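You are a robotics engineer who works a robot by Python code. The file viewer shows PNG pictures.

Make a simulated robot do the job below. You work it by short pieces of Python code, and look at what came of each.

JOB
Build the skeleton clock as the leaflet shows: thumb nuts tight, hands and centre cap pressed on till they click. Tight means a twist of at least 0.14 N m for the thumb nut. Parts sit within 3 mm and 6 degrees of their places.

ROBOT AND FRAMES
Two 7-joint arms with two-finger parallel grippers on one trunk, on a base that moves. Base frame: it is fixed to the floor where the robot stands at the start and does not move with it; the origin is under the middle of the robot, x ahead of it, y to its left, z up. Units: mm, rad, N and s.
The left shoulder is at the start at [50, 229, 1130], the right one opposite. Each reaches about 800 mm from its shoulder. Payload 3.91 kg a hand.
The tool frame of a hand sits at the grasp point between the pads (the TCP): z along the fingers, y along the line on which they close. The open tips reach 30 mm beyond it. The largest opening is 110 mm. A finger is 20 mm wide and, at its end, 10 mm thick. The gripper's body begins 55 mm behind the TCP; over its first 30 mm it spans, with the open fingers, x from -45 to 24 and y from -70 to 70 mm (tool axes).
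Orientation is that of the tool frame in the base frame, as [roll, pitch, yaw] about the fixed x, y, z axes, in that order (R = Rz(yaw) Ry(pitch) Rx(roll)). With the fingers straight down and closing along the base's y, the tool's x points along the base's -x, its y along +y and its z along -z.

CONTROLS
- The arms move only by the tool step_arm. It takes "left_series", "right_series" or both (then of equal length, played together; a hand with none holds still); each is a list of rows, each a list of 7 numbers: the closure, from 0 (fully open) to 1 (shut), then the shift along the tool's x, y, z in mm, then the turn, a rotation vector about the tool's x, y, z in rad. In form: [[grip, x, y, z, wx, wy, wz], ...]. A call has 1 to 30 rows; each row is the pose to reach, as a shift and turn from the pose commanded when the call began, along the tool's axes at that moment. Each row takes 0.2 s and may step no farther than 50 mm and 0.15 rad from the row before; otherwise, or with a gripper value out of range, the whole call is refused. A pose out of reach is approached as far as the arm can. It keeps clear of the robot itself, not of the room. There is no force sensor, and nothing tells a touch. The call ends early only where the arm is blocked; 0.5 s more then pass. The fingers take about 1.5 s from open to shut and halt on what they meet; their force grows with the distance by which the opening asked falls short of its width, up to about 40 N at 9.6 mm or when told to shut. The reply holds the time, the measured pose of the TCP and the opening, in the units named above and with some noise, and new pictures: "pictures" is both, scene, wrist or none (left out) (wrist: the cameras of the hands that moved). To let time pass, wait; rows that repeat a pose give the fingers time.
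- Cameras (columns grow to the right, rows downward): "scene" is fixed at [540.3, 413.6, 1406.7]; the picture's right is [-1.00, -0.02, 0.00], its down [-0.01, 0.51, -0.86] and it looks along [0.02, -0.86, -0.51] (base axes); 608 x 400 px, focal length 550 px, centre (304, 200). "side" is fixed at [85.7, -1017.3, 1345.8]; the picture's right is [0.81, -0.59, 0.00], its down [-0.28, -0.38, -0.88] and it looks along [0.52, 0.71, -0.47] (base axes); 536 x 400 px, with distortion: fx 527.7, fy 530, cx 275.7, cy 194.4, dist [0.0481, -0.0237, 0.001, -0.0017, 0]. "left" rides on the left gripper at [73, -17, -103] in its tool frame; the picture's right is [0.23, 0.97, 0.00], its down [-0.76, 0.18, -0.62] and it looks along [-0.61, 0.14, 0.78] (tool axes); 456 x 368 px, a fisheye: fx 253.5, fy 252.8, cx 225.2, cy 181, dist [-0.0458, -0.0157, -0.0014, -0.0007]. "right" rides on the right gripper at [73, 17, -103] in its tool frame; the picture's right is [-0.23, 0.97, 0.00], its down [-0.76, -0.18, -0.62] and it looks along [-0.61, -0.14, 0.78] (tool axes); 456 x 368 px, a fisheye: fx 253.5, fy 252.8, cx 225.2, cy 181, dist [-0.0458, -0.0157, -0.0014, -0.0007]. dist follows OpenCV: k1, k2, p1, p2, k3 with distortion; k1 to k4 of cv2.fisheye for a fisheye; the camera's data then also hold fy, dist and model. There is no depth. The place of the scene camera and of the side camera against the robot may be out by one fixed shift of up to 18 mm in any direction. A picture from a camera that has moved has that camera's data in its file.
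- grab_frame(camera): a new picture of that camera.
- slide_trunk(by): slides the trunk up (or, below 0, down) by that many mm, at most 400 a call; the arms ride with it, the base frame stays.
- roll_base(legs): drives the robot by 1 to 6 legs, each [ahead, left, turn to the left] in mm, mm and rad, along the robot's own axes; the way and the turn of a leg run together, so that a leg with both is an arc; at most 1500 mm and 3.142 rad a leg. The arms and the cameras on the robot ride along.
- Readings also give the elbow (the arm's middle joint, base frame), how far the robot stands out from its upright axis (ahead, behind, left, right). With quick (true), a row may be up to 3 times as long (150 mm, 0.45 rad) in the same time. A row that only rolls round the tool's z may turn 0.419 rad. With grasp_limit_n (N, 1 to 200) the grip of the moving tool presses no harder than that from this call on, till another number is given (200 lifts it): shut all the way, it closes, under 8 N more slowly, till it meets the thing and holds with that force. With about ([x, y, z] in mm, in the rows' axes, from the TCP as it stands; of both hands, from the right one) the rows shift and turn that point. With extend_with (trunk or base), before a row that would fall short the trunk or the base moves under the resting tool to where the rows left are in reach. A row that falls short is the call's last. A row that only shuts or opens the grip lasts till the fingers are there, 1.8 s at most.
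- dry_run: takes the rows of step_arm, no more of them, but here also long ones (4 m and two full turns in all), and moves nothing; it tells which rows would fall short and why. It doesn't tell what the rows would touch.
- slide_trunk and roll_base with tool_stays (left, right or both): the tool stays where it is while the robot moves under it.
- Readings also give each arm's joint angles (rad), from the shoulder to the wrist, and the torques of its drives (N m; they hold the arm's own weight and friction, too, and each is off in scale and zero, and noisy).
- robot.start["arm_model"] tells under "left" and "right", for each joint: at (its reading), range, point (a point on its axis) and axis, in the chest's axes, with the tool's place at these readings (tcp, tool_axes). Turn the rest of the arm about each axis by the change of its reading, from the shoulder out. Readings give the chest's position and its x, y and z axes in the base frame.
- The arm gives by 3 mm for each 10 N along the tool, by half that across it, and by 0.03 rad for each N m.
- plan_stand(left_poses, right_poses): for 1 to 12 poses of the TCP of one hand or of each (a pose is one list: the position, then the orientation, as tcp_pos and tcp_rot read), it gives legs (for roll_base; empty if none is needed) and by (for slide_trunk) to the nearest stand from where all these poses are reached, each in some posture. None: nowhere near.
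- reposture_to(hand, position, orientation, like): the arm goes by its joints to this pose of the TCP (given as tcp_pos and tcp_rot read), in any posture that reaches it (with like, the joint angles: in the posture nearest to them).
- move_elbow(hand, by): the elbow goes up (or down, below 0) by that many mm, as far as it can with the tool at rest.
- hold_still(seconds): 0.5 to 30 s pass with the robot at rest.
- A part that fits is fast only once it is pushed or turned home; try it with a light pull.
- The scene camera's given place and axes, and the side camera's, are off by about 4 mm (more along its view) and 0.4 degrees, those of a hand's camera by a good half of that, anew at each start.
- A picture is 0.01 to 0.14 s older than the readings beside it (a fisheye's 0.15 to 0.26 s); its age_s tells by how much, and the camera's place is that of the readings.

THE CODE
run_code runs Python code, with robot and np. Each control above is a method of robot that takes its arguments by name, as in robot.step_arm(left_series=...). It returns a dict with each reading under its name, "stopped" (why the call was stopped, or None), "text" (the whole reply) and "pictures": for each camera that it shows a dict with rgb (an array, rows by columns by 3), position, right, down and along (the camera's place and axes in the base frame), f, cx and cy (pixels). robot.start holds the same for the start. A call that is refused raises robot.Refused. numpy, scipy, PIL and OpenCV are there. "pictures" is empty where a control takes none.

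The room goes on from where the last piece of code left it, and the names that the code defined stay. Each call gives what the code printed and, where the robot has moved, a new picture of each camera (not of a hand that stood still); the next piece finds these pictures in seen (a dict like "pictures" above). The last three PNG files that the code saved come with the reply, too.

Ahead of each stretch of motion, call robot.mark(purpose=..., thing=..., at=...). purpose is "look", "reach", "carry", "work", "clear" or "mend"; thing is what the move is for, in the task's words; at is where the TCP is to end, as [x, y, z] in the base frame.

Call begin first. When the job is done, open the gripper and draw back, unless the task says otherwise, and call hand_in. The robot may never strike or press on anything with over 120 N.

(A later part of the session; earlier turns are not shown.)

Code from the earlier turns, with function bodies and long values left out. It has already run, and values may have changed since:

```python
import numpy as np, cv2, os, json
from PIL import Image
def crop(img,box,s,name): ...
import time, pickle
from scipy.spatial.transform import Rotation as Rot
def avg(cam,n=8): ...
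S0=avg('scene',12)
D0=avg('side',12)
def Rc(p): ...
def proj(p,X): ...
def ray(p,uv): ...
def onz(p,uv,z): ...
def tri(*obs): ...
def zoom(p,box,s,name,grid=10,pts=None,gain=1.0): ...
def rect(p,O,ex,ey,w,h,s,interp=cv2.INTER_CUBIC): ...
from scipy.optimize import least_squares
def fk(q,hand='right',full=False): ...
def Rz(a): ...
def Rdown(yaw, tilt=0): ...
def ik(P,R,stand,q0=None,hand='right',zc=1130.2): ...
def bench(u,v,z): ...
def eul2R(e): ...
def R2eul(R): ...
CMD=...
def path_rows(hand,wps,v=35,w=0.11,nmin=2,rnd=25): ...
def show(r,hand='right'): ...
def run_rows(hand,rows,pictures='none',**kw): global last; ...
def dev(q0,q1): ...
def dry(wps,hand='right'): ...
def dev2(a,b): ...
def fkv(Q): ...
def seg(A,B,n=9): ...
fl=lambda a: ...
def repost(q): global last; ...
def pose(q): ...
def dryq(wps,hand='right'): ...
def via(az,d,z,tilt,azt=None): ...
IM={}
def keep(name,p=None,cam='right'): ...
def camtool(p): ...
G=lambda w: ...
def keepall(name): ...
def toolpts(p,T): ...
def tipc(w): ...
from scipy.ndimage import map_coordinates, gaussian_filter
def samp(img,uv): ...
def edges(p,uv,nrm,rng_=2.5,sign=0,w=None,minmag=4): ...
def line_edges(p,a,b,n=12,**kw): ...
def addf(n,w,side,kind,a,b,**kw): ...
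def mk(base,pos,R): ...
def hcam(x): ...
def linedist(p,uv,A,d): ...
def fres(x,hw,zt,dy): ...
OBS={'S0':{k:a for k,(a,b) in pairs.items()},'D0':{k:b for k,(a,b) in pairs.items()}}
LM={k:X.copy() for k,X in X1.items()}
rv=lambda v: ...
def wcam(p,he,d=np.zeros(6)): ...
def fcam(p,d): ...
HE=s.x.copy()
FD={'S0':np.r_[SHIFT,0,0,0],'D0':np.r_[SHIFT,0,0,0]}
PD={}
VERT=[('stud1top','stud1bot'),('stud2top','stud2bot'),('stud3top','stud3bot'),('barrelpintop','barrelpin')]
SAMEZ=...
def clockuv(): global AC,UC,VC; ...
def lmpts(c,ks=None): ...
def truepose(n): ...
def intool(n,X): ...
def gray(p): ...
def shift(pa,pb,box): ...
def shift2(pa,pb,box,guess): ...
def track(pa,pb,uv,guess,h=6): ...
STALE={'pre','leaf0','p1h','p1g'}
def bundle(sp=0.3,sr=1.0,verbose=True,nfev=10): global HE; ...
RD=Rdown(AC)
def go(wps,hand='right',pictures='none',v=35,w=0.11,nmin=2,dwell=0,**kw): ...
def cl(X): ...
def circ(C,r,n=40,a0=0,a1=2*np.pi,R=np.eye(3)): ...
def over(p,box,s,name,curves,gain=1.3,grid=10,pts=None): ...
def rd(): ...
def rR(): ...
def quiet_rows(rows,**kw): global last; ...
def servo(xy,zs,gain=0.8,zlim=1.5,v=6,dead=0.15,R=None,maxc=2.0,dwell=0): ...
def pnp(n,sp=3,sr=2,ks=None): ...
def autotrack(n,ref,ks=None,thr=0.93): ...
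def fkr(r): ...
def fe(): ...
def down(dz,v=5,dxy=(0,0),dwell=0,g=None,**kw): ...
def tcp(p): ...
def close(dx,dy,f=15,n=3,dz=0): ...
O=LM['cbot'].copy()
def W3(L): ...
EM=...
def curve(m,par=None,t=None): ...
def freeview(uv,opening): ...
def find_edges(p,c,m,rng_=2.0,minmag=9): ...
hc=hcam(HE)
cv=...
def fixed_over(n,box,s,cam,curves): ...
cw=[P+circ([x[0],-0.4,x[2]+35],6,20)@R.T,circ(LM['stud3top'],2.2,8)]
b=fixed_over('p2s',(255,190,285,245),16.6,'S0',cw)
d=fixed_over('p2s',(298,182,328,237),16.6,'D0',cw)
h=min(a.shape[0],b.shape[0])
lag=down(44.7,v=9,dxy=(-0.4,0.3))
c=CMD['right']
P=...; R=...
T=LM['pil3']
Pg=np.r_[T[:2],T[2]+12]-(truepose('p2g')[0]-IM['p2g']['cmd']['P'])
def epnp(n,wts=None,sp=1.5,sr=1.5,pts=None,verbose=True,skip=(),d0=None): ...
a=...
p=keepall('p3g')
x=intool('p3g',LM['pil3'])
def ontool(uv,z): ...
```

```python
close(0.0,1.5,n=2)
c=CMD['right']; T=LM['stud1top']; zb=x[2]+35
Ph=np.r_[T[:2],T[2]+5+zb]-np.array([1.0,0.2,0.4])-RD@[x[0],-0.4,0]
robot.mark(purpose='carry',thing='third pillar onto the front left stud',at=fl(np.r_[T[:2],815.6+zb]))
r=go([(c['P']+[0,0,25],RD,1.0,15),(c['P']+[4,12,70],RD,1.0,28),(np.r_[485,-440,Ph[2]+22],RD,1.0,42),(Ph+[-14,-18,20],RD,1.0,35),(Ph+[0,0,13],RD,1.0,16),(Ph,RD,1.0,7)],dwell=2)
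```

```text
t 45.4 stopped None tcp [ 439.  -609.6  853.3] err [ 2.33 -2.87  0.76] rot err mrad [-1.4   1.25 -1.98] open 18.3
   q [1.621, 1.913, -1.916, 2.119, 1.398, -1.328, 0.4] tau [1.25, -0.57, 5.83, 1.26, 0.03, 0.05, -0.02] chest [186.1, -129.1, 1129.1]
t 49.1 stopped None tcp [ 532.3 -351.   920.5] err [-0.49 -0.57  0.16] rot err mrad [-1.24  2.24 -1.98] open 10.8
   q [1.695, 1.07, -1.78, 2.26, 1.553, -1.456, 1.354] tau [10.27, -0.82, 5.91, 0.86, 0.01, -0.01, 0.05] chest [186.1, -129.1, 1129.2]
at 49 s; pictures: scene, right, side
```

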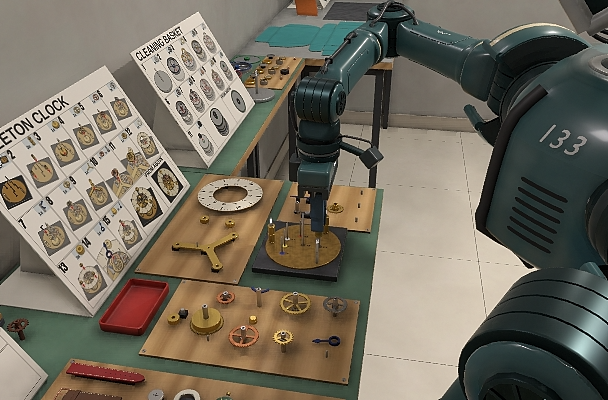

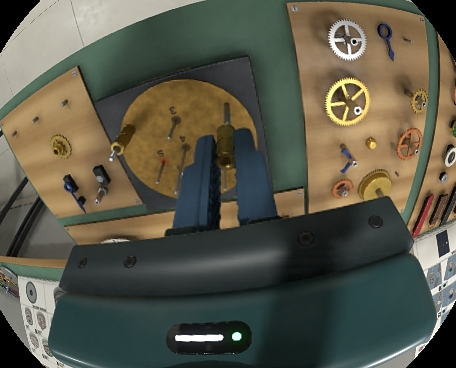

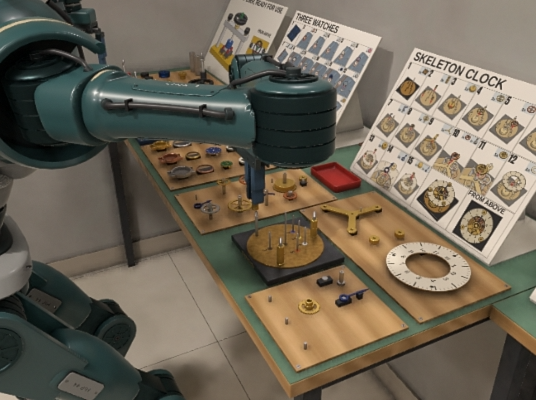

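```python
p=keepall('p3s'); epnp('p3s'); print(intool('p3s',LM['stud1top']))
hc=hcam(HE); c=wcam(p,HE,PD['p3s'])
cv=[proj(hc,circ([x[0],-0.4,x[2]],6)),proj(hc,circ([x[0],-0.4,x[2]+35],6)),proj(c,circ(LM['stud1top'],2.2,16)),proj(c,circ(LM['stud1bot'],2.2,16))]
over(p,(205,92,245,175),11,'a.png',cv,gain=1.6)
zoom(p,(85,70,215,215),7,'b.png',pts=lmpts(c),gain=1.4)
zoom(p,(275,0,456,215),6,'c.png',pts=lmpts(c),gain=1.2);
```

```text
p3s d [ 0.78 -0.36 -0.95  0.69  0.99  0.35] sd [0.15 0.13 0.22] rim:72/0.0/0.1 Cnear:29/-0.6/0.6 Cfar:32/-0.1/0.1 Cleft:32/0.1/0.2 Cright:31/-0.2/0.2 Aright:47/-0.3/0.3 Aleft:50/-0.5/0.5 Anear:12/0.1/0.1 Bnear:44/0.4/0.4 Bleft:6/-0.3/0.3
[-2.12  0.9  53.38]
at 49 s; pictures: a.png, b.png, c.png
```

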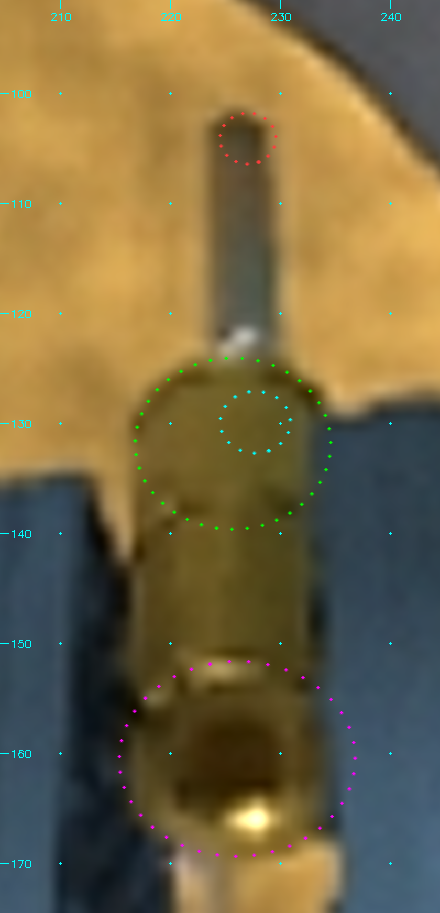

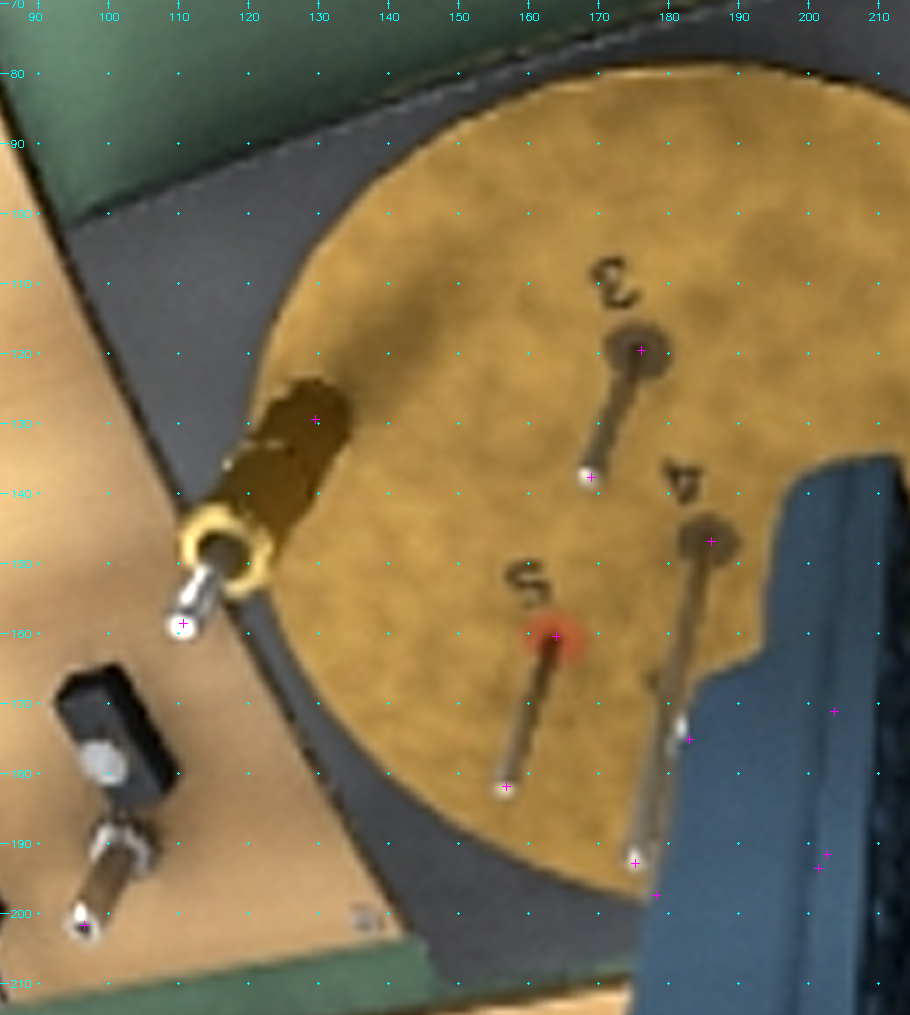

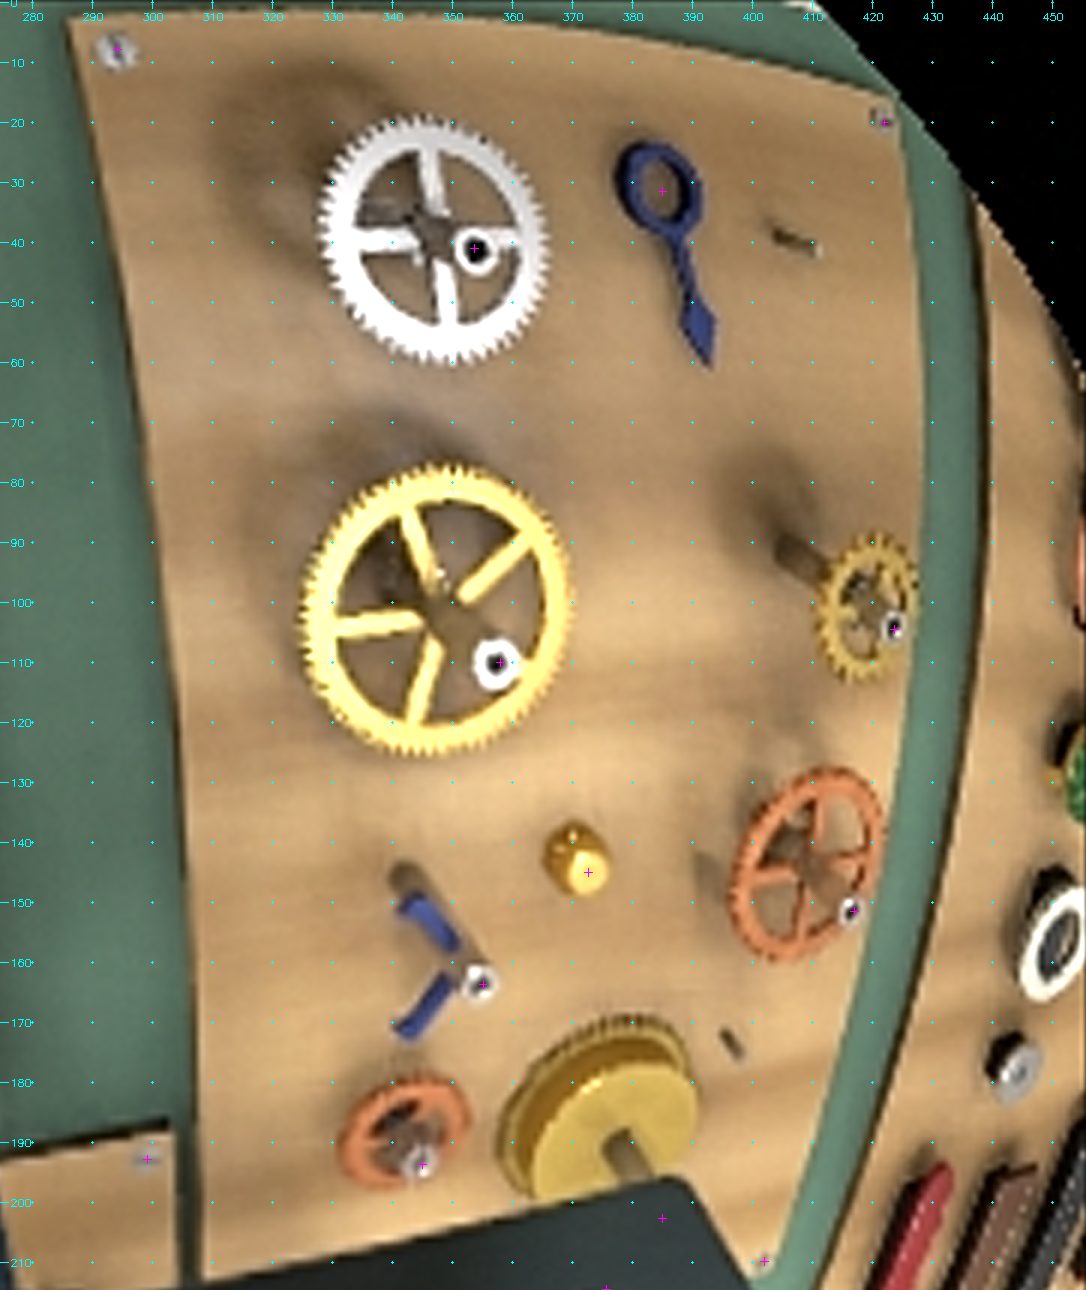

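```python
OBS['p3s']={'barrelpin':(175.6,119.6),'barrelpintop':(168.7,137.6),'cbot':(185.8,146.7),'ctop':(175.4,192.3),'red':(163.7,160.5),'redtop':(156.7,182),'stud2top':(110.7,158.8),'stud1bot':(226.2,104),'cannon':(96.5,201.5),'screwA_nearR':(294,8),'screwA_nearL':(421.5,19.5),'grey':(354,41),'goldbig':(357.6,110.2),'yellowesc':(423.5,104),'redbig':(416.5,151.5),'pallet':(354.5,163.3),'redsmall':(344.3,193.5),'screwB':(299,192.7),'hourhand':(385,31),'cap':(372.5,145)}
OBS['p3g']={'pil3':(228.8,160.3)}; OBS.pop('p3g')
bundle(sp=0.7,sr=1.5,verbose=False); print(intool('p3s',LM['stud1top']),PD['p3s'],LM['cbot']-O,np.degrees(AC))
def close(dx,dy,f=15,dz=0,g=1.0):
    g0=CMD['right']['g']; rows=([[g0,dx,dy,dz,0,0,0]] if max(abs(dx),abs(dy),abs(dz))>0 else [])+[[g,dx,dy,dz,0,0,0]]
    return run_rows('right',rows,grasp_limit_n=f)
lag=down(2,v=3,dxy=(RD@[-0.9,0.75,0])[:2])
lag=down(8,v=4)
assert lag<1.5
lag=down(44.0,v=9,dxy=(-0.3,0.2))
c=CMD['right']
robot.mark(purpose='clear',thing='third pillar',at=fl(c['P']+[0,0,50]))
r=run_rows('right',[[G(24),0,0,0,0,0,0]])
T=LM['barrel']; Pg=np.r_[T[:2],T[2]+28.9+22]-np.array([0.5,0,0.3])
robot.mark(purpose='reach',thing='barrel',at=fl(np.r_[T[:2],T[2]+16]))
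r=go([(c['P']+[0,0,44],RD,G(24),20),(c['P']+[22,20,56],RD,G(24),30),(Pg+[-14,-14,22],RD,G(24),42),(Pg+[0,0,12],RD,G(24),20),(Pg,RD,G(24),10)],dwell=2)
```

```text
[-2.17  0.48 53.53] [ 0.48  0.01 -0.53  0.06 -0.32  0.15] [-0.16  0.04  0.24] -9.630494804262472
down 2.0 fk [ 532.84 -350.63  918.52] lag [-0.56  0.44 -0.35] fk-cmd [-0.96 -0.79  0.18] op 10.8 tau [9.24, -0.94, 5.47, 0.42, -0.03, 0.03, 0.04] 
down 8.0 fk [ 533.9  -351.47  911.66] lag [ 1.06 -0.83  1.13] fk-cmd [ 0.1  -1.63  1.31] op 10.8 tau [9.47, -0.45, 5.67, 0.48, -0.06, 0.09, -0.02] 
down 44.0 fk [ 533.78 -350.81  867.09] lag [ 0.17  0.45 -0.57] fk-cmd [ 0.27 -1.17  0.74] op 10.8 tau [8.95, -0.58, 5.17, 1.46, 0.17, 0.7, -0.02] 
t 52.3 stopped None tcp [ 535.2 -348.9  866. ] err [ 1.7   0.74 -0.34] rot err mrad [-3.54  0.59  2.02] open 24.6
   q [1.569, 1.038, -1.841, 2.224, 1.401, -1.36, 1.37] tau [9.36, 0.25, 5.91, 1.22, 0.02, 0.07, 0.01] chest [186.1, -129.1, 1129.2]
t 55.0 stopped None tcp [ 702.1 -210.5  889.2] err [ 0.08  2.46 -0.06] rot err mrad [-3.54  0.6   0.02] open 24.6
   q [1.566, 0.379, -1.738, 1.41, 1.593, -1.407, 1.197] tau [15.55, 0.39, 6.35, 0.33, -0.06, 0.03, 0.07] chest [188.2, -128.5, 1132.9]
at 55 s; pictures: scene, right, side
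```

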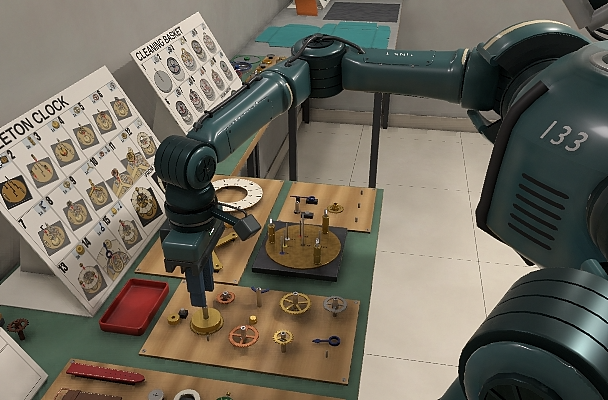

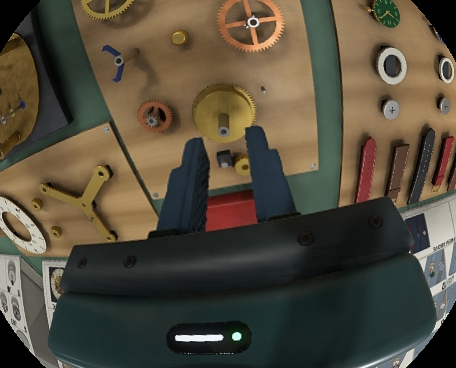

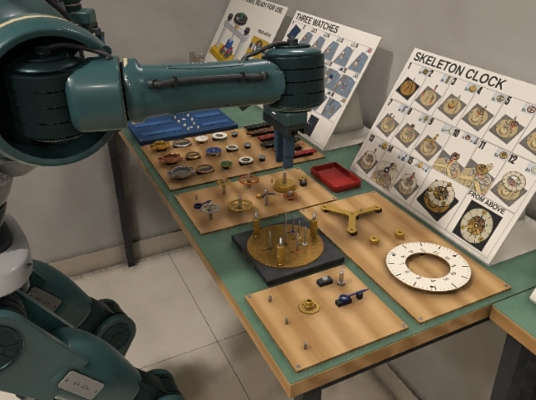

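```python
p=keepall('bh'); epnp('bh'); c=wcam(p,HE,PD['bh']); print(intool('bh',LM['barrel']))
zoom(p,(90,0,325,205),5.8,'a.png',pts=lmpts(c),gain=1.4)
zoom(p,(0,110,170,260),6,'b.png',pts=lmpts(c),gain=1.4)
zoom(seen['scene'],(255,195,350,280),8,'c.png',gain=1.2);
```

```text
bh d [-0.51 -0.21  0.11  0.26 -0.21 -0.19] sd [0.26 0.24 0.21] rim:44/-0.0/0.1 Aright:42/-0.5/0.5 Aleft:30/-0.1/0.2 Afar:11/0.1/0.1 Bnear:39/-0.6/0.6 Bleft:21/0.3/0.3
[-1.28 -1.9  50.66]
at 55 s; pictures: a.png, b.png, c.png
```

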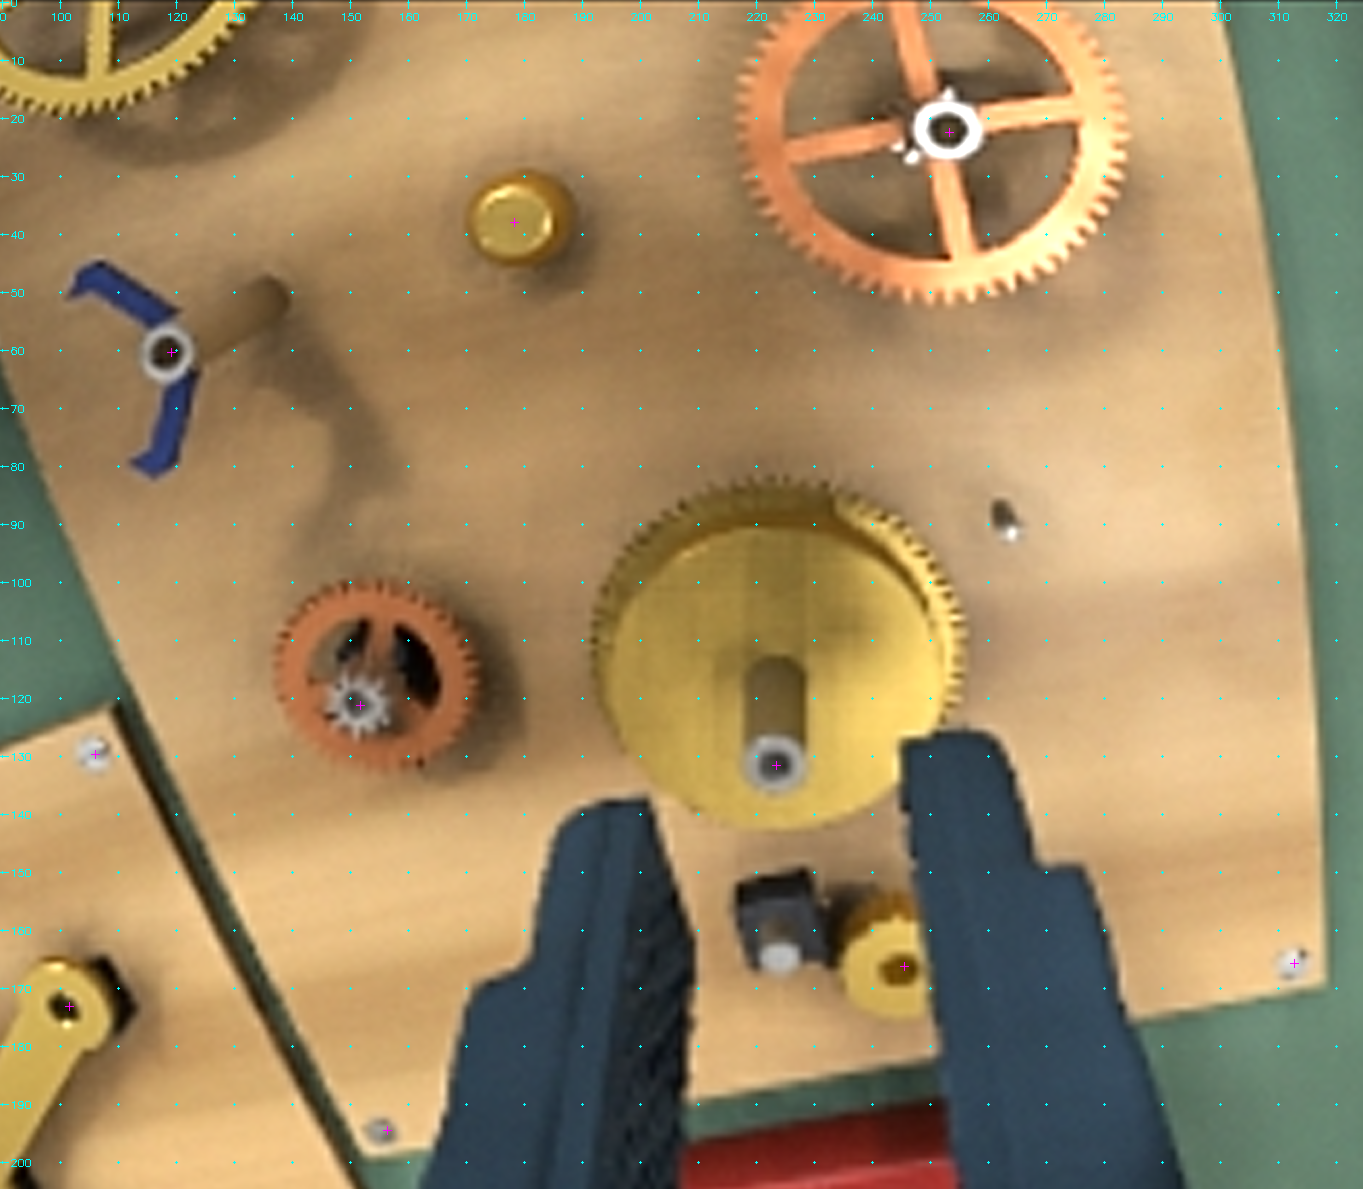

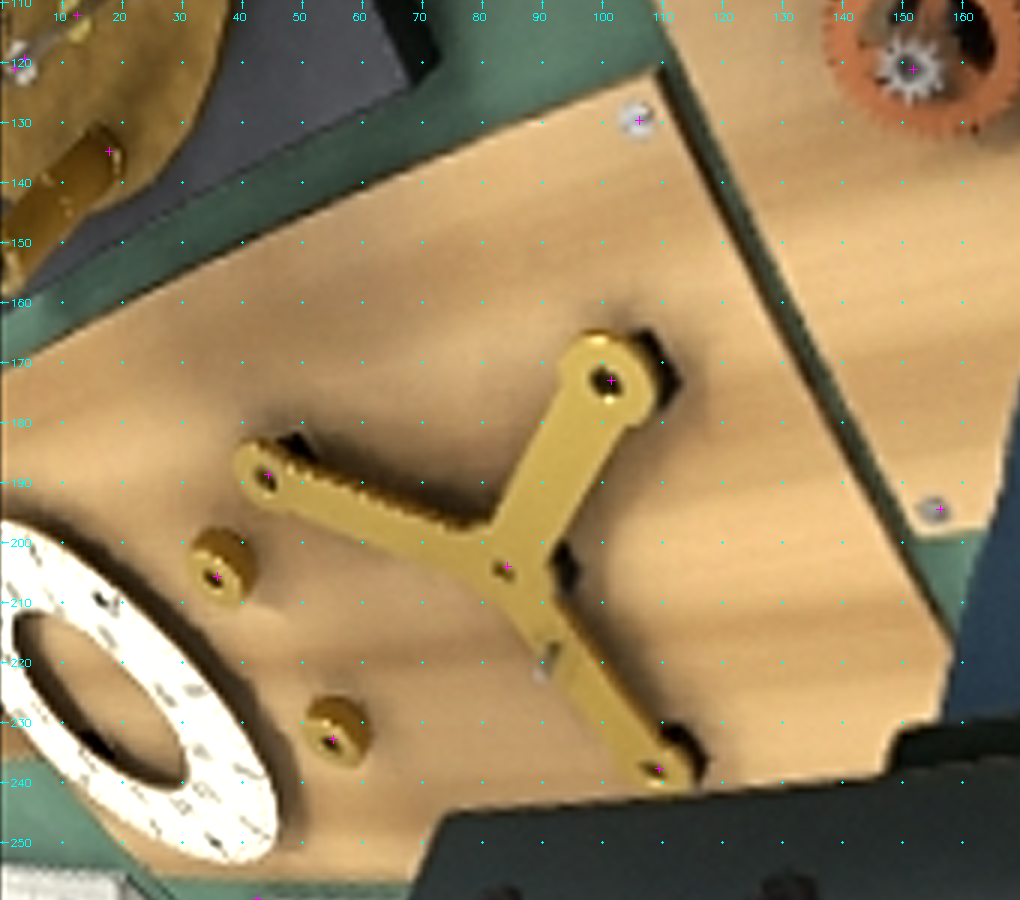

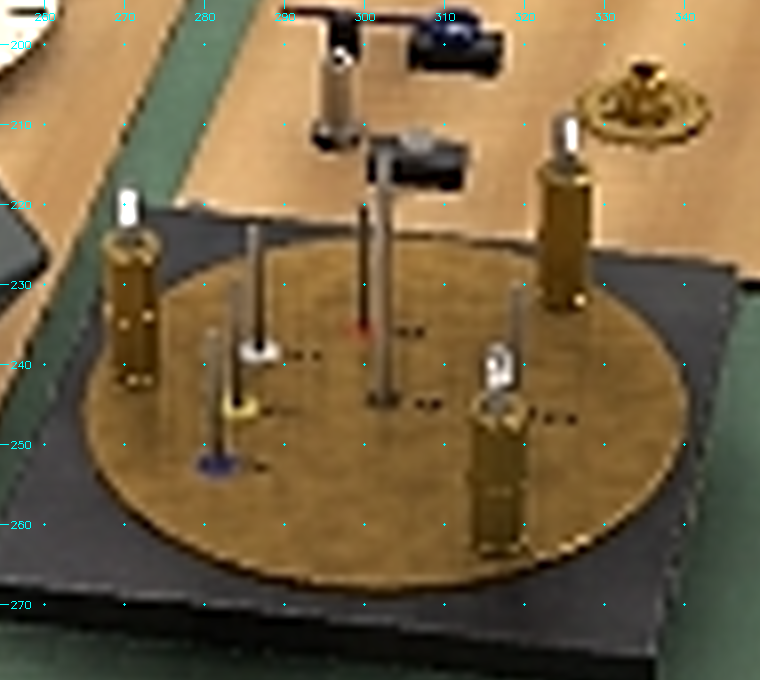

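```python
OBS['bh']={'barrel':(223.3,131.3),'redbig':(253,21.8),'pallet':(118.4,60.3),'redsmall':(151.5,121),'cap':(178.3,38),'nut3':(244.7,166.7),'screwB':(105.8,129.5),'screwA_farR':(155.5,194.5),'screwA_farL':(312.5,165.7),'bridge3':(100.7,173.2),'bridge1':(44,189),'bridgec':(83.6,204.6),'bridge2':(108.7,238),'nut1':(35.3,206),'nut2':(55,233.3)}
bundle(sp=0.7,sr=1.5,verbose=False); print(intool('bh',LM['barrel']),PD['bh'],LM['cbot']-O,np.degrees(AC),HE)
def refit_edges(NS):
    for k,m in EM.items():
        D=[(wcam(IM[n],HE,PD[n]),find_edges(IM[n],wcam(IM[n],HE,PD[n]),m,2.0)) for n in NS]; D=[d for d in D if d[1] is not None]
        if not D: continue
        f=lambda par:[((proj(c,curve(m,par,t)[1])-e)*nr).sum(1) for c,(t,e,nr) in D]
        s=least_squares(lambda par:np.r_[np.concatenate(f(par)),0 if m['kind']=='circ' else par[1]/20],m['par'],loss='cauchy',f_scale=0.3); m['par']=list(s.x)
O=LM['cbot'].copy(); RC=Rz(AC); refit_edges(['p1h','p1g2','p1s','p2g','p2s','p3s','bh']); print(EM['rim']['par'])
def fitcirc(p,c,C,r,free='xy',arc=(0,360),w=None,sign=0,rng_=2.0,n=48,mask=True,minmag=6,verbose=True,R=np.eye(3)):
    """fit a level circle seen by camera c; w/sign: gradient towards the inside"""
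    x=np.r_[C,r].astype(float); idx=['xyzr'.index(a) for a in free]; t=np.radians(np.linspace(arc[0],arc[1],n,endpoint=False)); d=np.stack([np.cos(t),np.sin(t),0*t],1)@R.T; tg3=np.stack([-np.sin(t),np.cos(t),0*t],1)@R.T
    for it in range(3):
        a=proj(c,x[:3]+d*x[3]); tg=proj(c,x[:3]+d*x[3]+0.1*tg3)-a; tg/=np.linalg.norm(tg,axis=1,keepdims=True); nr=np.stack([-tg[:,1],tg[:,0]],1); nr*=np.sign(((proj(c,x[:3])-a)*nr).sum(1))[:,None]
        e,ok,mag=edges(p,a,nr,rng_ if it==0 else min(rng_,1.3),w=w,sign=sign,minmag=minmag)
        if mask: ok&=freeview(a,p['reading']['right_opening'])
        def f(y):
            z=x.copy(); z[idx]=y; return ((proj(c,z[:3]+d[ok]*z[3])-e[ok])*nr[ok]).sum(1)
        s=least_squares(f,x[idx],loss='cauchy',f_scale=0.35); x[idx]=s.x
    if verbose: print('circle',x,'n',ok.sum(),'mad',round(float(np.median(np.abs(s.fun))),2))
    return x
p=IM['bh']; c=wcam(p,HE,PD['bh']); T=LM['barrel']
t1=fitcirc(p,c,T,3.7,'xyr',w=(-0.5,0,1),mask=False); t2=fitcirc(p,c,T,1.9,'xyr',sign=-1,mask=False,rng_=1)
d1=fitcirc(p,c,np.r_[t1[:2],T[2]-21],20,'zr',w=(0.5,0.7,-0.3),rng_=3); d2=fitcirc(p,c,np.r_[t1[:2],T[2]-32],24,'zr',w=(0,1,-1),rng_=3,arc=(80,260))
print(T,T[2]-d1[2],T[2]-d2[2],T[2]-LM['screwB'][2])
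over(p,(180,72,266,150),11,'a.png',[proj(c,circ(x[:3],x[3],48)) for x in(t1,t2,d1,d2)],gain=1.3);
```

```text
[-0.98 -1.98 50.29] [-0.12 -0.03 -0.27  0.77  0.4  -0.31] [-0.12  0.07  0.2 ] -9.636836162598065 [ 3.   -0.39 -0.05 -3.56 -2.67  1.19  9.44 28.93  0.44]
[np.float64(67.87047630788625), np.float64(-0.10788263304755942), np.float64(-0.22797333675511428)]
circle [ 702.43 -212.79  838.64    3.7 ] n 48 mad 0.1
circle [ 702.62 -212.93  838.64    1.86] n 48 mad 0.1
circle [ 702.43 -212.79  815.72   21.87] n 33 mad 0.27
circle [ 702.43 -212.79  804.61   24.78] n 17 mad 0.11
[ 702.57 -212.78  838.64] 22.92467688380873 34.02879540612685 34.76049298624753
at 55 s; pictures: a.png
```

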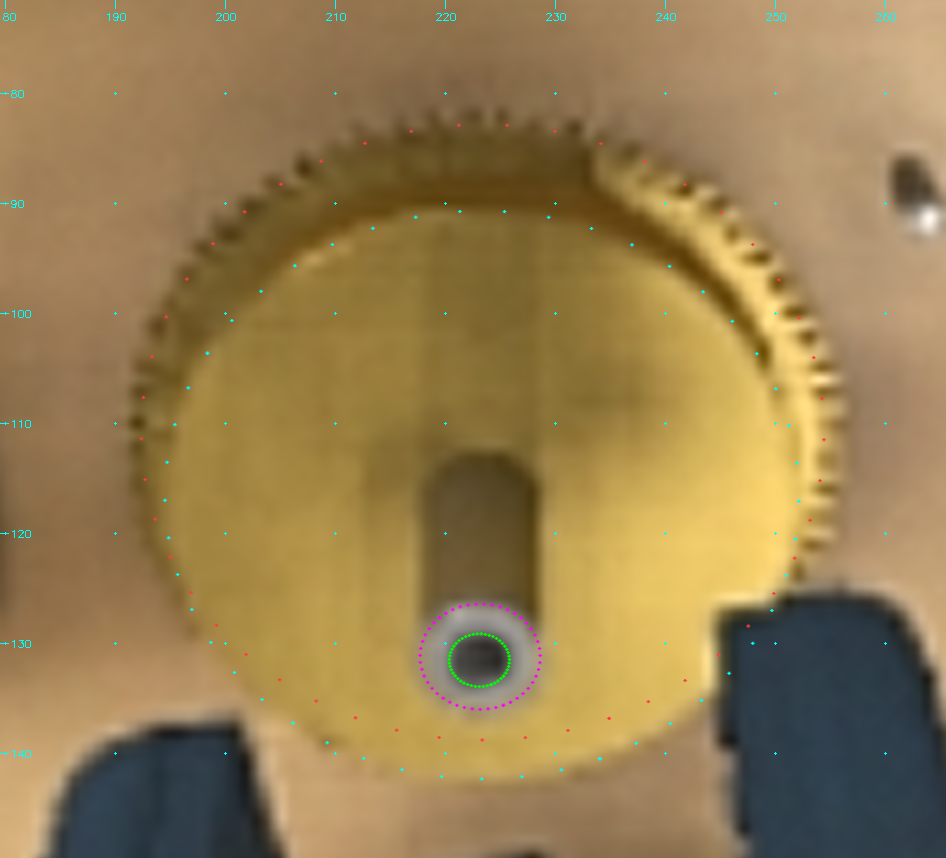

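```python
RD=Rdown(AC)
def grab(xt,depth,yc=-0.4,f=15,xc=0,v=10,R=None):
    """xt: the part's top in the tool frame now; bring it to tool z=depth and close"""
    c=CMD['right']; d=c['R']@np.array([xt[0]-xc,xt[1]-yc,xt[2]-depth]); P=c['P']+d; R=c['R'] if R is None else R
    rows=path_rows('right',[(np.r_[P[:2],c['P'][2]+d[2]*0.5],R,c['g']),(P,R,c['g'])],v=v); rows.append([1.0]+rows[-1][1:])
    return run_rows('right',rows,grasp_limit_n=f)
r=grab(intool('bh',LM['barrel']),15)
```

```text
t 57.8 stopped None tcp [ 704.9 -212.9  853.4] err [ 2.17  1.78 -0.57] rot err mrad [-3.21  2.56  2.02] open 7.3
   q [1.503, 0.367, -1.756, 1.37, 1.55, -1.358, 1.178] tau [15.84, 0.58, 6.24, 0.75, 0.01, 0.0, -0.03] chest [188.2, -128.5, 1132.9]
at 58 s; pictures: scene, right, side
```

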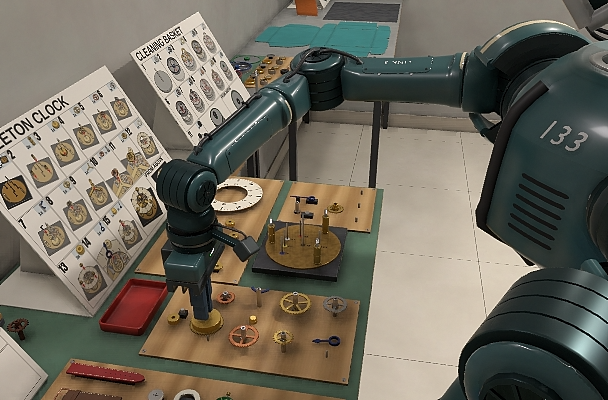

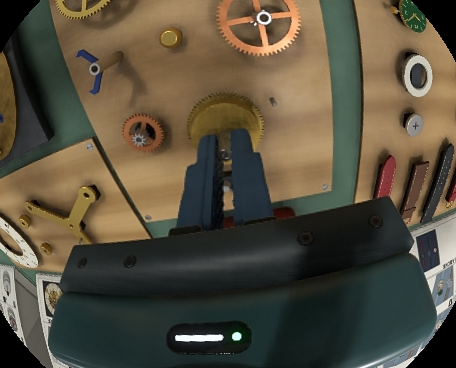

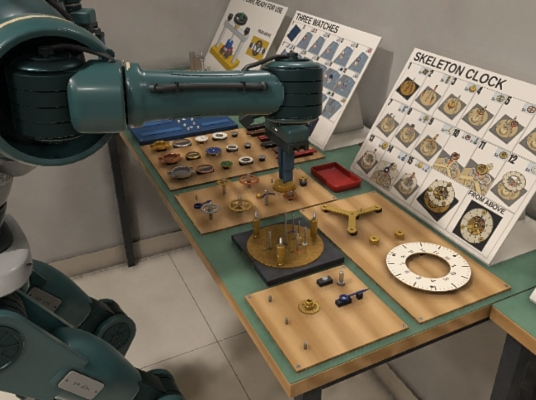

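```python
p=keepall('bc'); epnp('bc'); hc=hcam(HE); xt=intool('bc',LM['barrel']); print(xt)
d1=fitcirc(p,hc,[xt[0],-0.4,xt[2]+22.9],21.87,'xy',w=(0.5,0.7,-0.3),rng_=2.5)
t1=fitcirc(p,hc,[xt[0],-0.4,xt[2]],1.86,'xy',sign=-1,mask=False,rng_=1.5)
d2=np.r_[d1[:2],xt[2]+34,24.78]
over(p,(175,85,275,180),10,'a.png',[proj(hc,circ(x[:3],x[3],48)) for x in(t1,d1,d2)],gain=1.5);
```

```text
bc d [-0.4   0.05  0.65 -0.1  -0.69 -0.57] sd [0.23 0.19 0.17] rim:32/-0.0/0.2 Aright:41/-0.2/0.2 Aleft:29/-0.0/0.1 Afar:13/0.0/0.1 Bnear:30/-0.4/0.5 Bleft:20/0.0/0.2
[ 1.89 -0.2  15.41]
circle [ 2.47 -0.05 38.31 21.87] n 20 mad 0.2
circle [ 2.48 -0.46 15.41  1.86] n 32 mad 0.17
at 58 s; pictures: a.png
```

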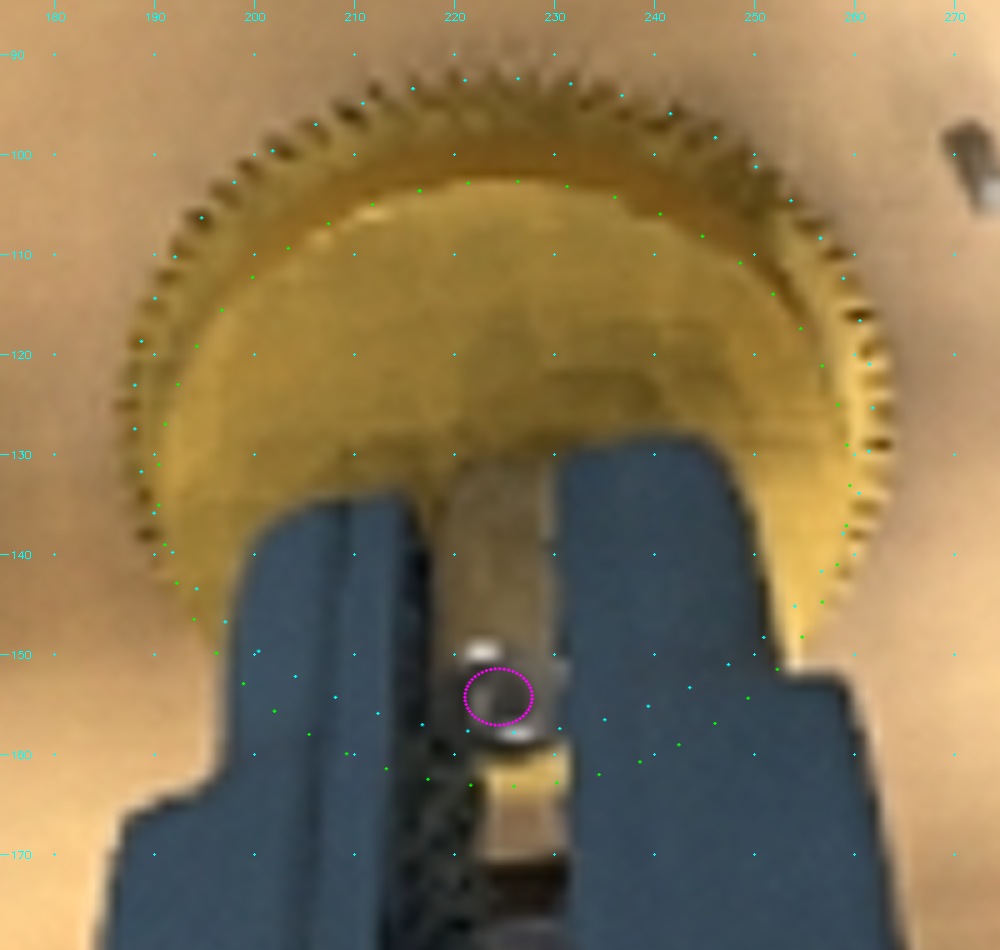

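```python
def blob(p,uv,h=3,sign=-1,it=3):
    g=gray(p); uv=np.array(uv,float)
    for i in range(it):
        gx,gy=np.meshgrid(np.arange(-h,h+.01,.25),np.arange(-h,h+.01,.25)); v=sign*map_coordinates(g,[uv[1]+gy,uv[0]+gx],order=3); m=np.hypot(gx,gy)<=h
        w=np.maximum(v-0.5*(v[m].max()+v[m].min()),0)*m; uv=uv+[(w*gx).sum()/w.sum(),(w*gy).sum()/w.sum()]
    return uv
p=IM['bc']; c=wcam(p,HE,PD['bc']); pts={}
for k,h,sg in(('redbig',4,-1),('pallet',3.5,-1),('bridge3',4,-1),('screwB',5,1),('screwA_farL',5,1)):
    a=proj(c,LM[k])[0]; pts[k]=blob(p,a,h,sg); print(k,a,pts[k])
zoom(p,(70,0,340,230),5,'a.png',pts=lmpts(c),gain=1.4)
d1=fitcirc(p,hc,[2.4,-0.1,38.3],21.87,'xyz',w=(0.5,0.7,-0.3),rng_=2.5,n=96)
```

```text
redbig [264.19  18.18] [263.84  17.71]
pallet [95.42 68.34] [94.16 68.63]
bridge3 [ 86.98 194.42] [ 85.98 194.74]
screwB [ 89.76 146.51] [ 89.03 145.59]
screwA_farL [325.29 186.84] [326.2  187.33]
circle [ 2.33 -0.14 38.65 21.87] n 43 mad 0.2
at 58 s; pictures: a.png
```

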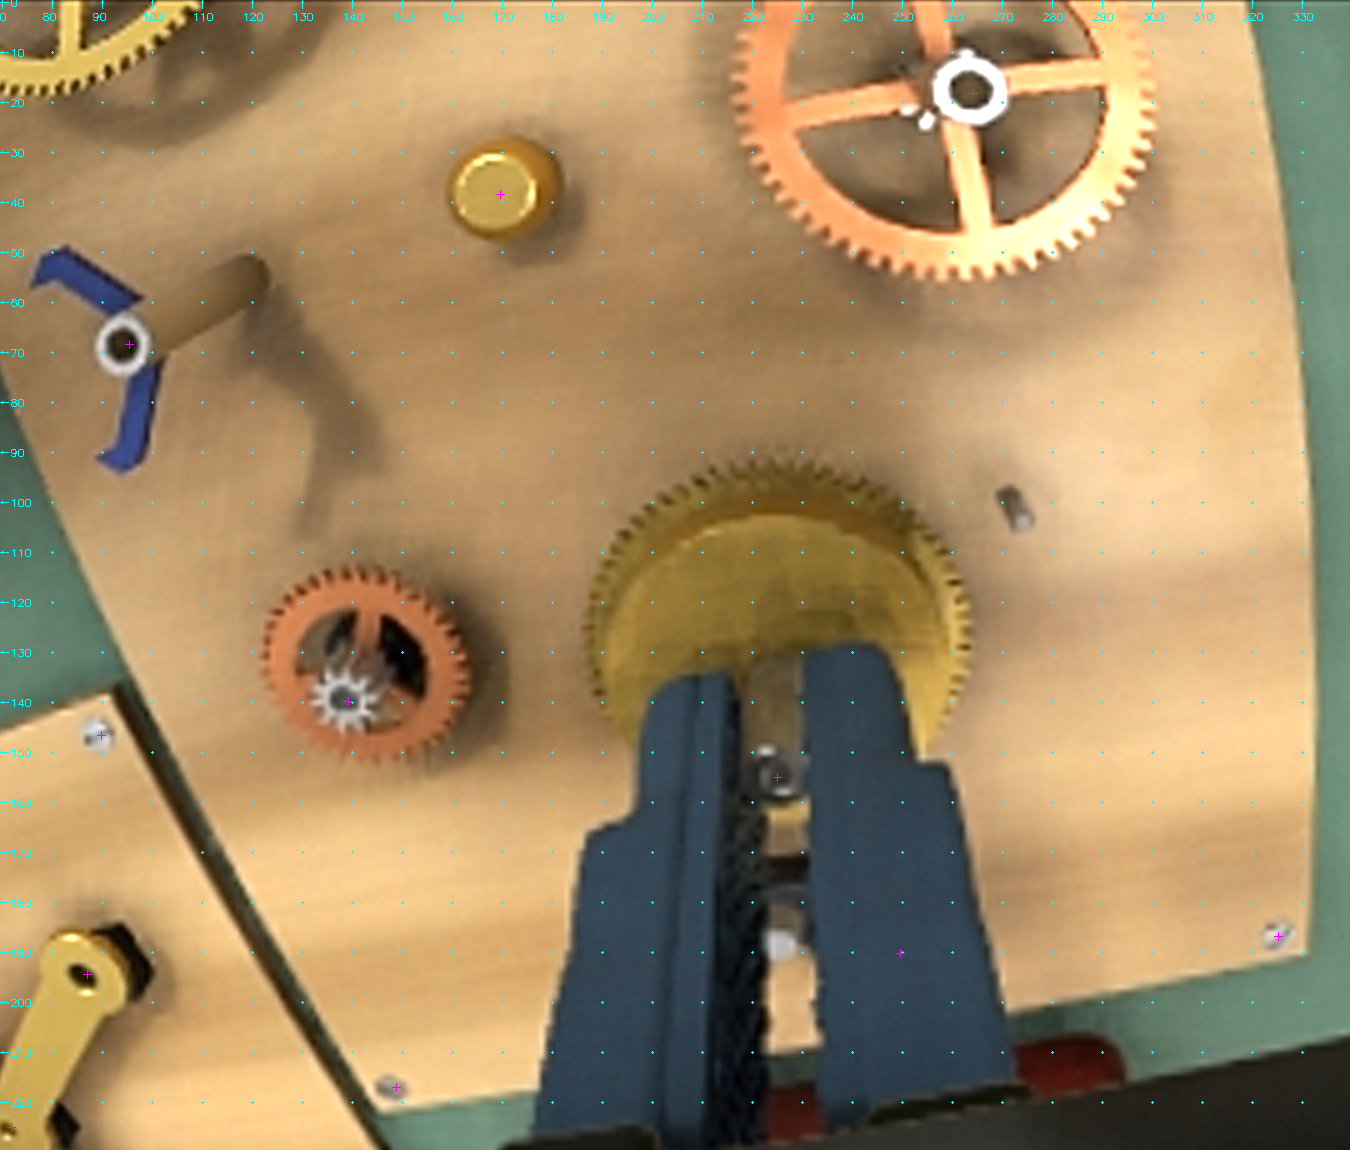

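```python
OBS['bc']={'redbig':(263.7,17.7),'pallet':(94.2,68.6),'bridge3':(86.4,194.5),'screwB':(89,146.3),'screwA_farL':(325.2,186.8),'screwA_farR':(148,217),'cap':(168.6,38.2),'redsmall':(138.7,139.3)}
pnp('bc'); print(intool('bc',LM['barrel']))
OBS.setdefault('p3g',{'pil3':(228.8,160.3)})
from scipy.sparse import lil_matrix
def bundle2(NS,sp=0.7,sr=1.5,nfev=8):
    global HE,O,RC
    hs=[n for n in OBS if n not in FD]; ks=sorted({k for o in OBS.values() for k in o}); ki={k:i for i,k in enumerate(ks)}; ems=list(EM)
    ED={n:{k:r for k in ems for r in [find_edges(IM[n],wcam(IM[n],HE,PD[n]),EM[k],2.0)] if r is not None} for n in NS}
    eo={}; v=[]; 
    for k in ems: eo[k]=len(v); v+=list(EM[k]['par'])+[EM[k]['z']]
    x0=np.r_[HE,FD['S0'],FD['D0'],np.concatenate([PD.get(n,np.zeros(6)) for n in hs]),np.concatenate([LM[k] for k in ks]),v]; o=21+6*len(hs); oe=o+3*len(ks)
    cache={}
    def memo(key,val,fn):
        c=cache.setdefault(key,{}); b=val.tobytes()
        if b not in c:
            if len(c)>60: c.pop(list(c)[1])
            c[b]=fn()
        return c[b]
    pre={n:([ki[k] for k in ob],np.array(list(ob.values()),float)) for n,ob in OBS.items()}
    def f(x,rep=False):
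        L=x[o:oe].reshape(-1,3); out=[memo('f',x[:9],lambda:fres(x,*x[6:9])/0.5),x[:3]/2.5,x[3:6]/4,[(x[6]-10)/0.5,(x[7]-30)/2,x[8]/0.5],(x[9:12]-x[15:18])/5,x[12:15]/7,x[18:21]/7]
        for n in OBS:
            if n in FD: d=x[9:15] if n=='S0' else x[15:21]; cf=lambda:fcam(IM[n],d); sg=0.35; key=d
            else:
                i=21+6*hs.index(n); d=x[i:i+6]; cf=lambda:wcam(IM[n],x[:6],d); key=np.r_[x[:6],d]
                out+=[d[:3]/(4 if n in STALE else sp),d[3:]/(5 if n in STALE else sr)]; sg=0.6 if n in('start','pre','leaf0') else 0.3
            Ln=L[pre[n][0]]; e=memo(n,np.r_[key,Ln.ravel()],lambda:proj(memo('c'+n,key,cf),Ln)-pre[n][1]); out.append(e.ravel()/sg); txt=''
            for k,(t,E,N) in ED.get(n,{}).items():
                np_=len(EM[k]['par']); par=x[oe+eo[k]:oe+eo[k]+np_+1]
                r=memo(n+k,np.r_[key,par],lambda:((proj(memo('c'+n,key,cf),curve(dict(EM[k],z=par[-1]),par[:-1],t)[1])-E)*N).sum(1))
                out.append(r/(0.3*np.sqrt(max(len(t),4)/(16 if k=='rim' else 4)))); txt+=' %s:%.1f'%(k,np.median(r))
            if rep: print(n,'rms %.2f'%np.sqrt((e**2).mean()),'d',d,txt)
        for a,b in VERT:
            if a in ki and b in ki: out.append((L[ki[a]]-L[ki[b]])[:2]/0.05)
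        for g in SAMEZ:
            z=L[[ki[k] for k in g if k in ki],2]; out.append((z-z.mean())/0.05)
        for k in ems:
            par=x[oe+eo[k]:oe+eo[k]+len(EM[k]['par'])+1]
            if k=='rim': out.append(np.r_[(par[-1]+O[2]-L[ki['cbot'],2])/0.2,(W3([par[1],par[2],0])-L[ki['cbot']])[:2]/0.1])
            elif k.startswith('plinth'): out.append([par[1]/10,(par[-1]+3)/0.5,(par[0]-75.5)/3])
            else: out.append([par[1]/10,(par[-1]+O[2]-L[ki['screwC'],2]+0.3)/0.4])
        return np.concatenate(out)
    s=least_squares(f,x0,loss='soft_l1',f_scale=1.5,max_nfev=nfev); x=s.x
    HE=x[:9].copy(); FD['S0']=x[9:15].copy(); FD['D0']=x[15:21].copy()
    for i,n in enumerate(hs): PD[n]=x[21+6*i:27+6*i].copy()
    for k in ks: LM[k]=x[o+3*ki[k]:o+3*ki[k]+3].copy()
    f(x,True)
    for k in ems: par=x[oe+eo[k]:oe+eo[k]+len(EM[k]['par'])+1]; EM[k]['par']=list(par[:-1]); EM[k]['z']=par[-1]
    clockuv(); print('HE',HE,'rim',np.array(EM['rim']['par']),EM['rim']['z'],LM['cbot']-O,np.degrees(AC))
t=time.time(); bundle2(['p1h','p1g','p1g2','p1s','p2g','p2s','p3g','p3s','bh','bc']); print(time.time()-t)
for k in['ctop','barrelpintop','redtop','whitetop','yellowtop','bluetop','stud1top','stud2top','stud3top','pil2','goldbig','screwC']: print(k,cl(LM[k]))
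print(intool('bh',LM['barrel']),intool('bc',LM['barrel']))
```

```text
bc 8 rms 0.19 d [-0.03  0.32  0.22 -0.53 -1.75 -0.38] sd [0.11 0.12 0.2 ]
[ 2.23 -0.52 14.98]
S0 rms 0.21 d [  2.76  -5.23 -16.03  -5.5   -1.22  -6.25] 
D0 rms 0.23 d [  0.45  -5.48 -11.37  -0.13   0.32  -0.34] 
start rms 0.30 d [-0.1   0.39 -0.09  0.49  0.32  0.47] 
pre rms 0.28 d [ 0.37  1.89 -0.35 -4.29 -3.67  2.54] 
leaf0 rms 0.12 d [ 1.2   1.02  0.11  1.09 -0.28  0.05] 
p1h rms 0.25 d [ 0.88 -0.73  1.19  1.79 -0.09 -0.22]  rim:0.0 plinthL:-0.1 Cnear:-0.0 Cleft:0.0 Cright:0.0 Aright:0.2 Anear:0.0 Afar:0.1
p1g rms 0.23 d [-0.99  0.55  4.88  1.29  0.6   0.08]  rim:-0.0 plinthL:0.0 Cnear:0.1 Cleft:-0.1 Cright:-0.0 Aright:0.3
p1g2 rms 0.19 d [-0.37  0.56 -0.11  1.   -0.89  0.04]  rim:0.0 plinthL:-0.0 Cnear:0.1 Cleft:-0.1 Cright:-0.0 Aright:0.2
p1s rms 0.26 d [ 0.35 -0.39  0.39  0.19 -1.55  0.26]  rim:-0.0 plinthL:-0.1 Cnear:-0.1 Cfar:0.1 Cleft:0.1 Cright:0.1 Aright:-0.0 Aleft:0.0 Anear:-0.1 Afar:0.1 Bnear:0.5 Bleft:-0.1
p2g rms 0.34 d [ 0.07  0.3   0.24 -1.81  0.42  1.43]  rim:0.1 plinthL:0.1 Cnear:-0.0 Cleft:-0.1 Cright:-0.2 Aright:0.3 Bnear:0.2
p2s rms 0.19 d [ 0.02 -0.62 -0.2  -2.08  0.14  0.17]  rim:-0.1 Cfar:-0.1 Cleft:0.1 Cright:-0.0 Aright:-0.2 Aleft:-0.0 Afar:-0.0 Bnear:-0.1 Bleft:0.0
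p3s rms 0.16 d [ 0.56 -0.11 -0.68  0.36 -0.22  0.55]  rim:0.1 Cnear:-0.2 Cfar:0.0 Cleft:0.0 Cright:-0.1 Aright:-0.2 Aleft:-0.1 Anear:0.0 Bnear:0.2 Bleft:-0.1
bh rms 0.09 d [-0.14 -0.14 -0.34  1.14  1.11 -0.74]  rim:-0.0 Aright:0.1 Aleft:-0.0 Afar:-0.0 Bnear:-0.2 Bleft:0.1
bc rms 0.13 d [-0.05  0.17 -0.01 -0.02 -0.61 -1.57]  rim:0.1 Aright:0.1 Aleft:0.0 Afar:-0.0 Bnear:-0.3 Bleft:-0.2
p3g rms 0.07 d [-0.31 -0.31  1.16 -0.46  1.48  0.86]  rim:0.1 Cnear:0.0 Cleft:0.3 Cright:-0.0 Bnear:-0.3
HE [ 2.9  -0.3  -1.02 -2.89 -2.1   1.24  9.45 27.93  0.43] rim [67.95  0.13 -0.33] 0.4565172533489633 [ 0.05 -0.17  0.77] -9.66214039669115
19.73622226715088
ctop [-0.    0.03 66.51]
barrelpintop [-30.05  -0.01  34.53]
redtop [  9.46 -26.83  34.54]
whitetop [ 31.63 -13.87  34.54]
yellowtop [31.8   8.67 34.54]
bluetop [31.76 30.61 34.54]
stud1top [-33.44  47.75  50.68]
stud2top [-33.17 -47.6   50.7 ]
stud3top [57.96 -0.18 50.68]
pil2 [ -85.13 -168.     23.61]
goldbig [-18.31 159.92  22.71]
screwC [-108.91  -88.68  -12.14]
[-1.07 -2.03 49.54] [ 2.17 -0.53 14.07]
at 58 s; pictures: none, as the robot has not moved
```

```python
hc=hcam(HE); p=IM['bc']; xt=intool('bc',LM['barrel'])
d1=fitcirc(p,hc,[xt[0],-0.4,xt[2]+22.9],21.87,'xy',w=(0.5,0.7,-0.3),n=96); t1=fitcirc(p,hc,[xt[0],-0.4,xt[2]],1.86,'xy',sign=-1,mask=False,rng_=1.5)
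def tmc(n): 
    P,R=truepose(n); return P-IM[n]['cmd']['P']
for n in('p1s','p2s','p3s','bh','bc'): print(n,tmc(n))
held=np.array([d1[0],d1[1],xt[2]+34.8]); c=CMD['right']; T=LM['barrelpintop']
Ph=T+[0,0,4]-RD@held-np.array([0.6,0,0.2])
robot.mark(purpose='carry',thing='barrel onto pin 3',at=fl(LM['barrelpin']-RD@held))
r=go([(c['P']+[0,0,18],RD,1.0,12),(c['P']+[-20,-20,75],RD,1.0,30),(Ph-UC*0+VC*18+[0,0,44],RD,1.0,42),(Ph-UC*5+[0,0,38],RD,1.0,18),(Ph-UC*2+[0,0,14],RD,1.0,14),(Ph,RD,1.0,7)],dwell=2)
```

```text
circle [ 2.55 -0.02 36.97 21.87] n 42 mad 0.21
circle [ 2.68 -0.41 14.07  1.86] n 32 mad 0.16
p1s [0.67 0.34 0.42]
p2s [ 1.56 -0.25  0.38]
p3s [ 0.07 -0.68 -0.52]
bh [-0.06  2.32 -0.4 ]
bc [ 2.12  1.95 -0.58]
t 61.4 stopped None tcp [ 533.2 -400.6  902.8] err [ 1.02 -1.56 -1.01] rot err mrad [-3.21  2.57  3.61] open 7.2
   q [1.607, 1.227, -1.765, 2.239, 1.482, -1.443, 1.185] tau [8.86, 0.07, 6.04, 0.75, 0.08, 0.01, 0.02] chest [188.2, -128.5, 1133.3]
at 61 s; pictures: scene, right, side
```

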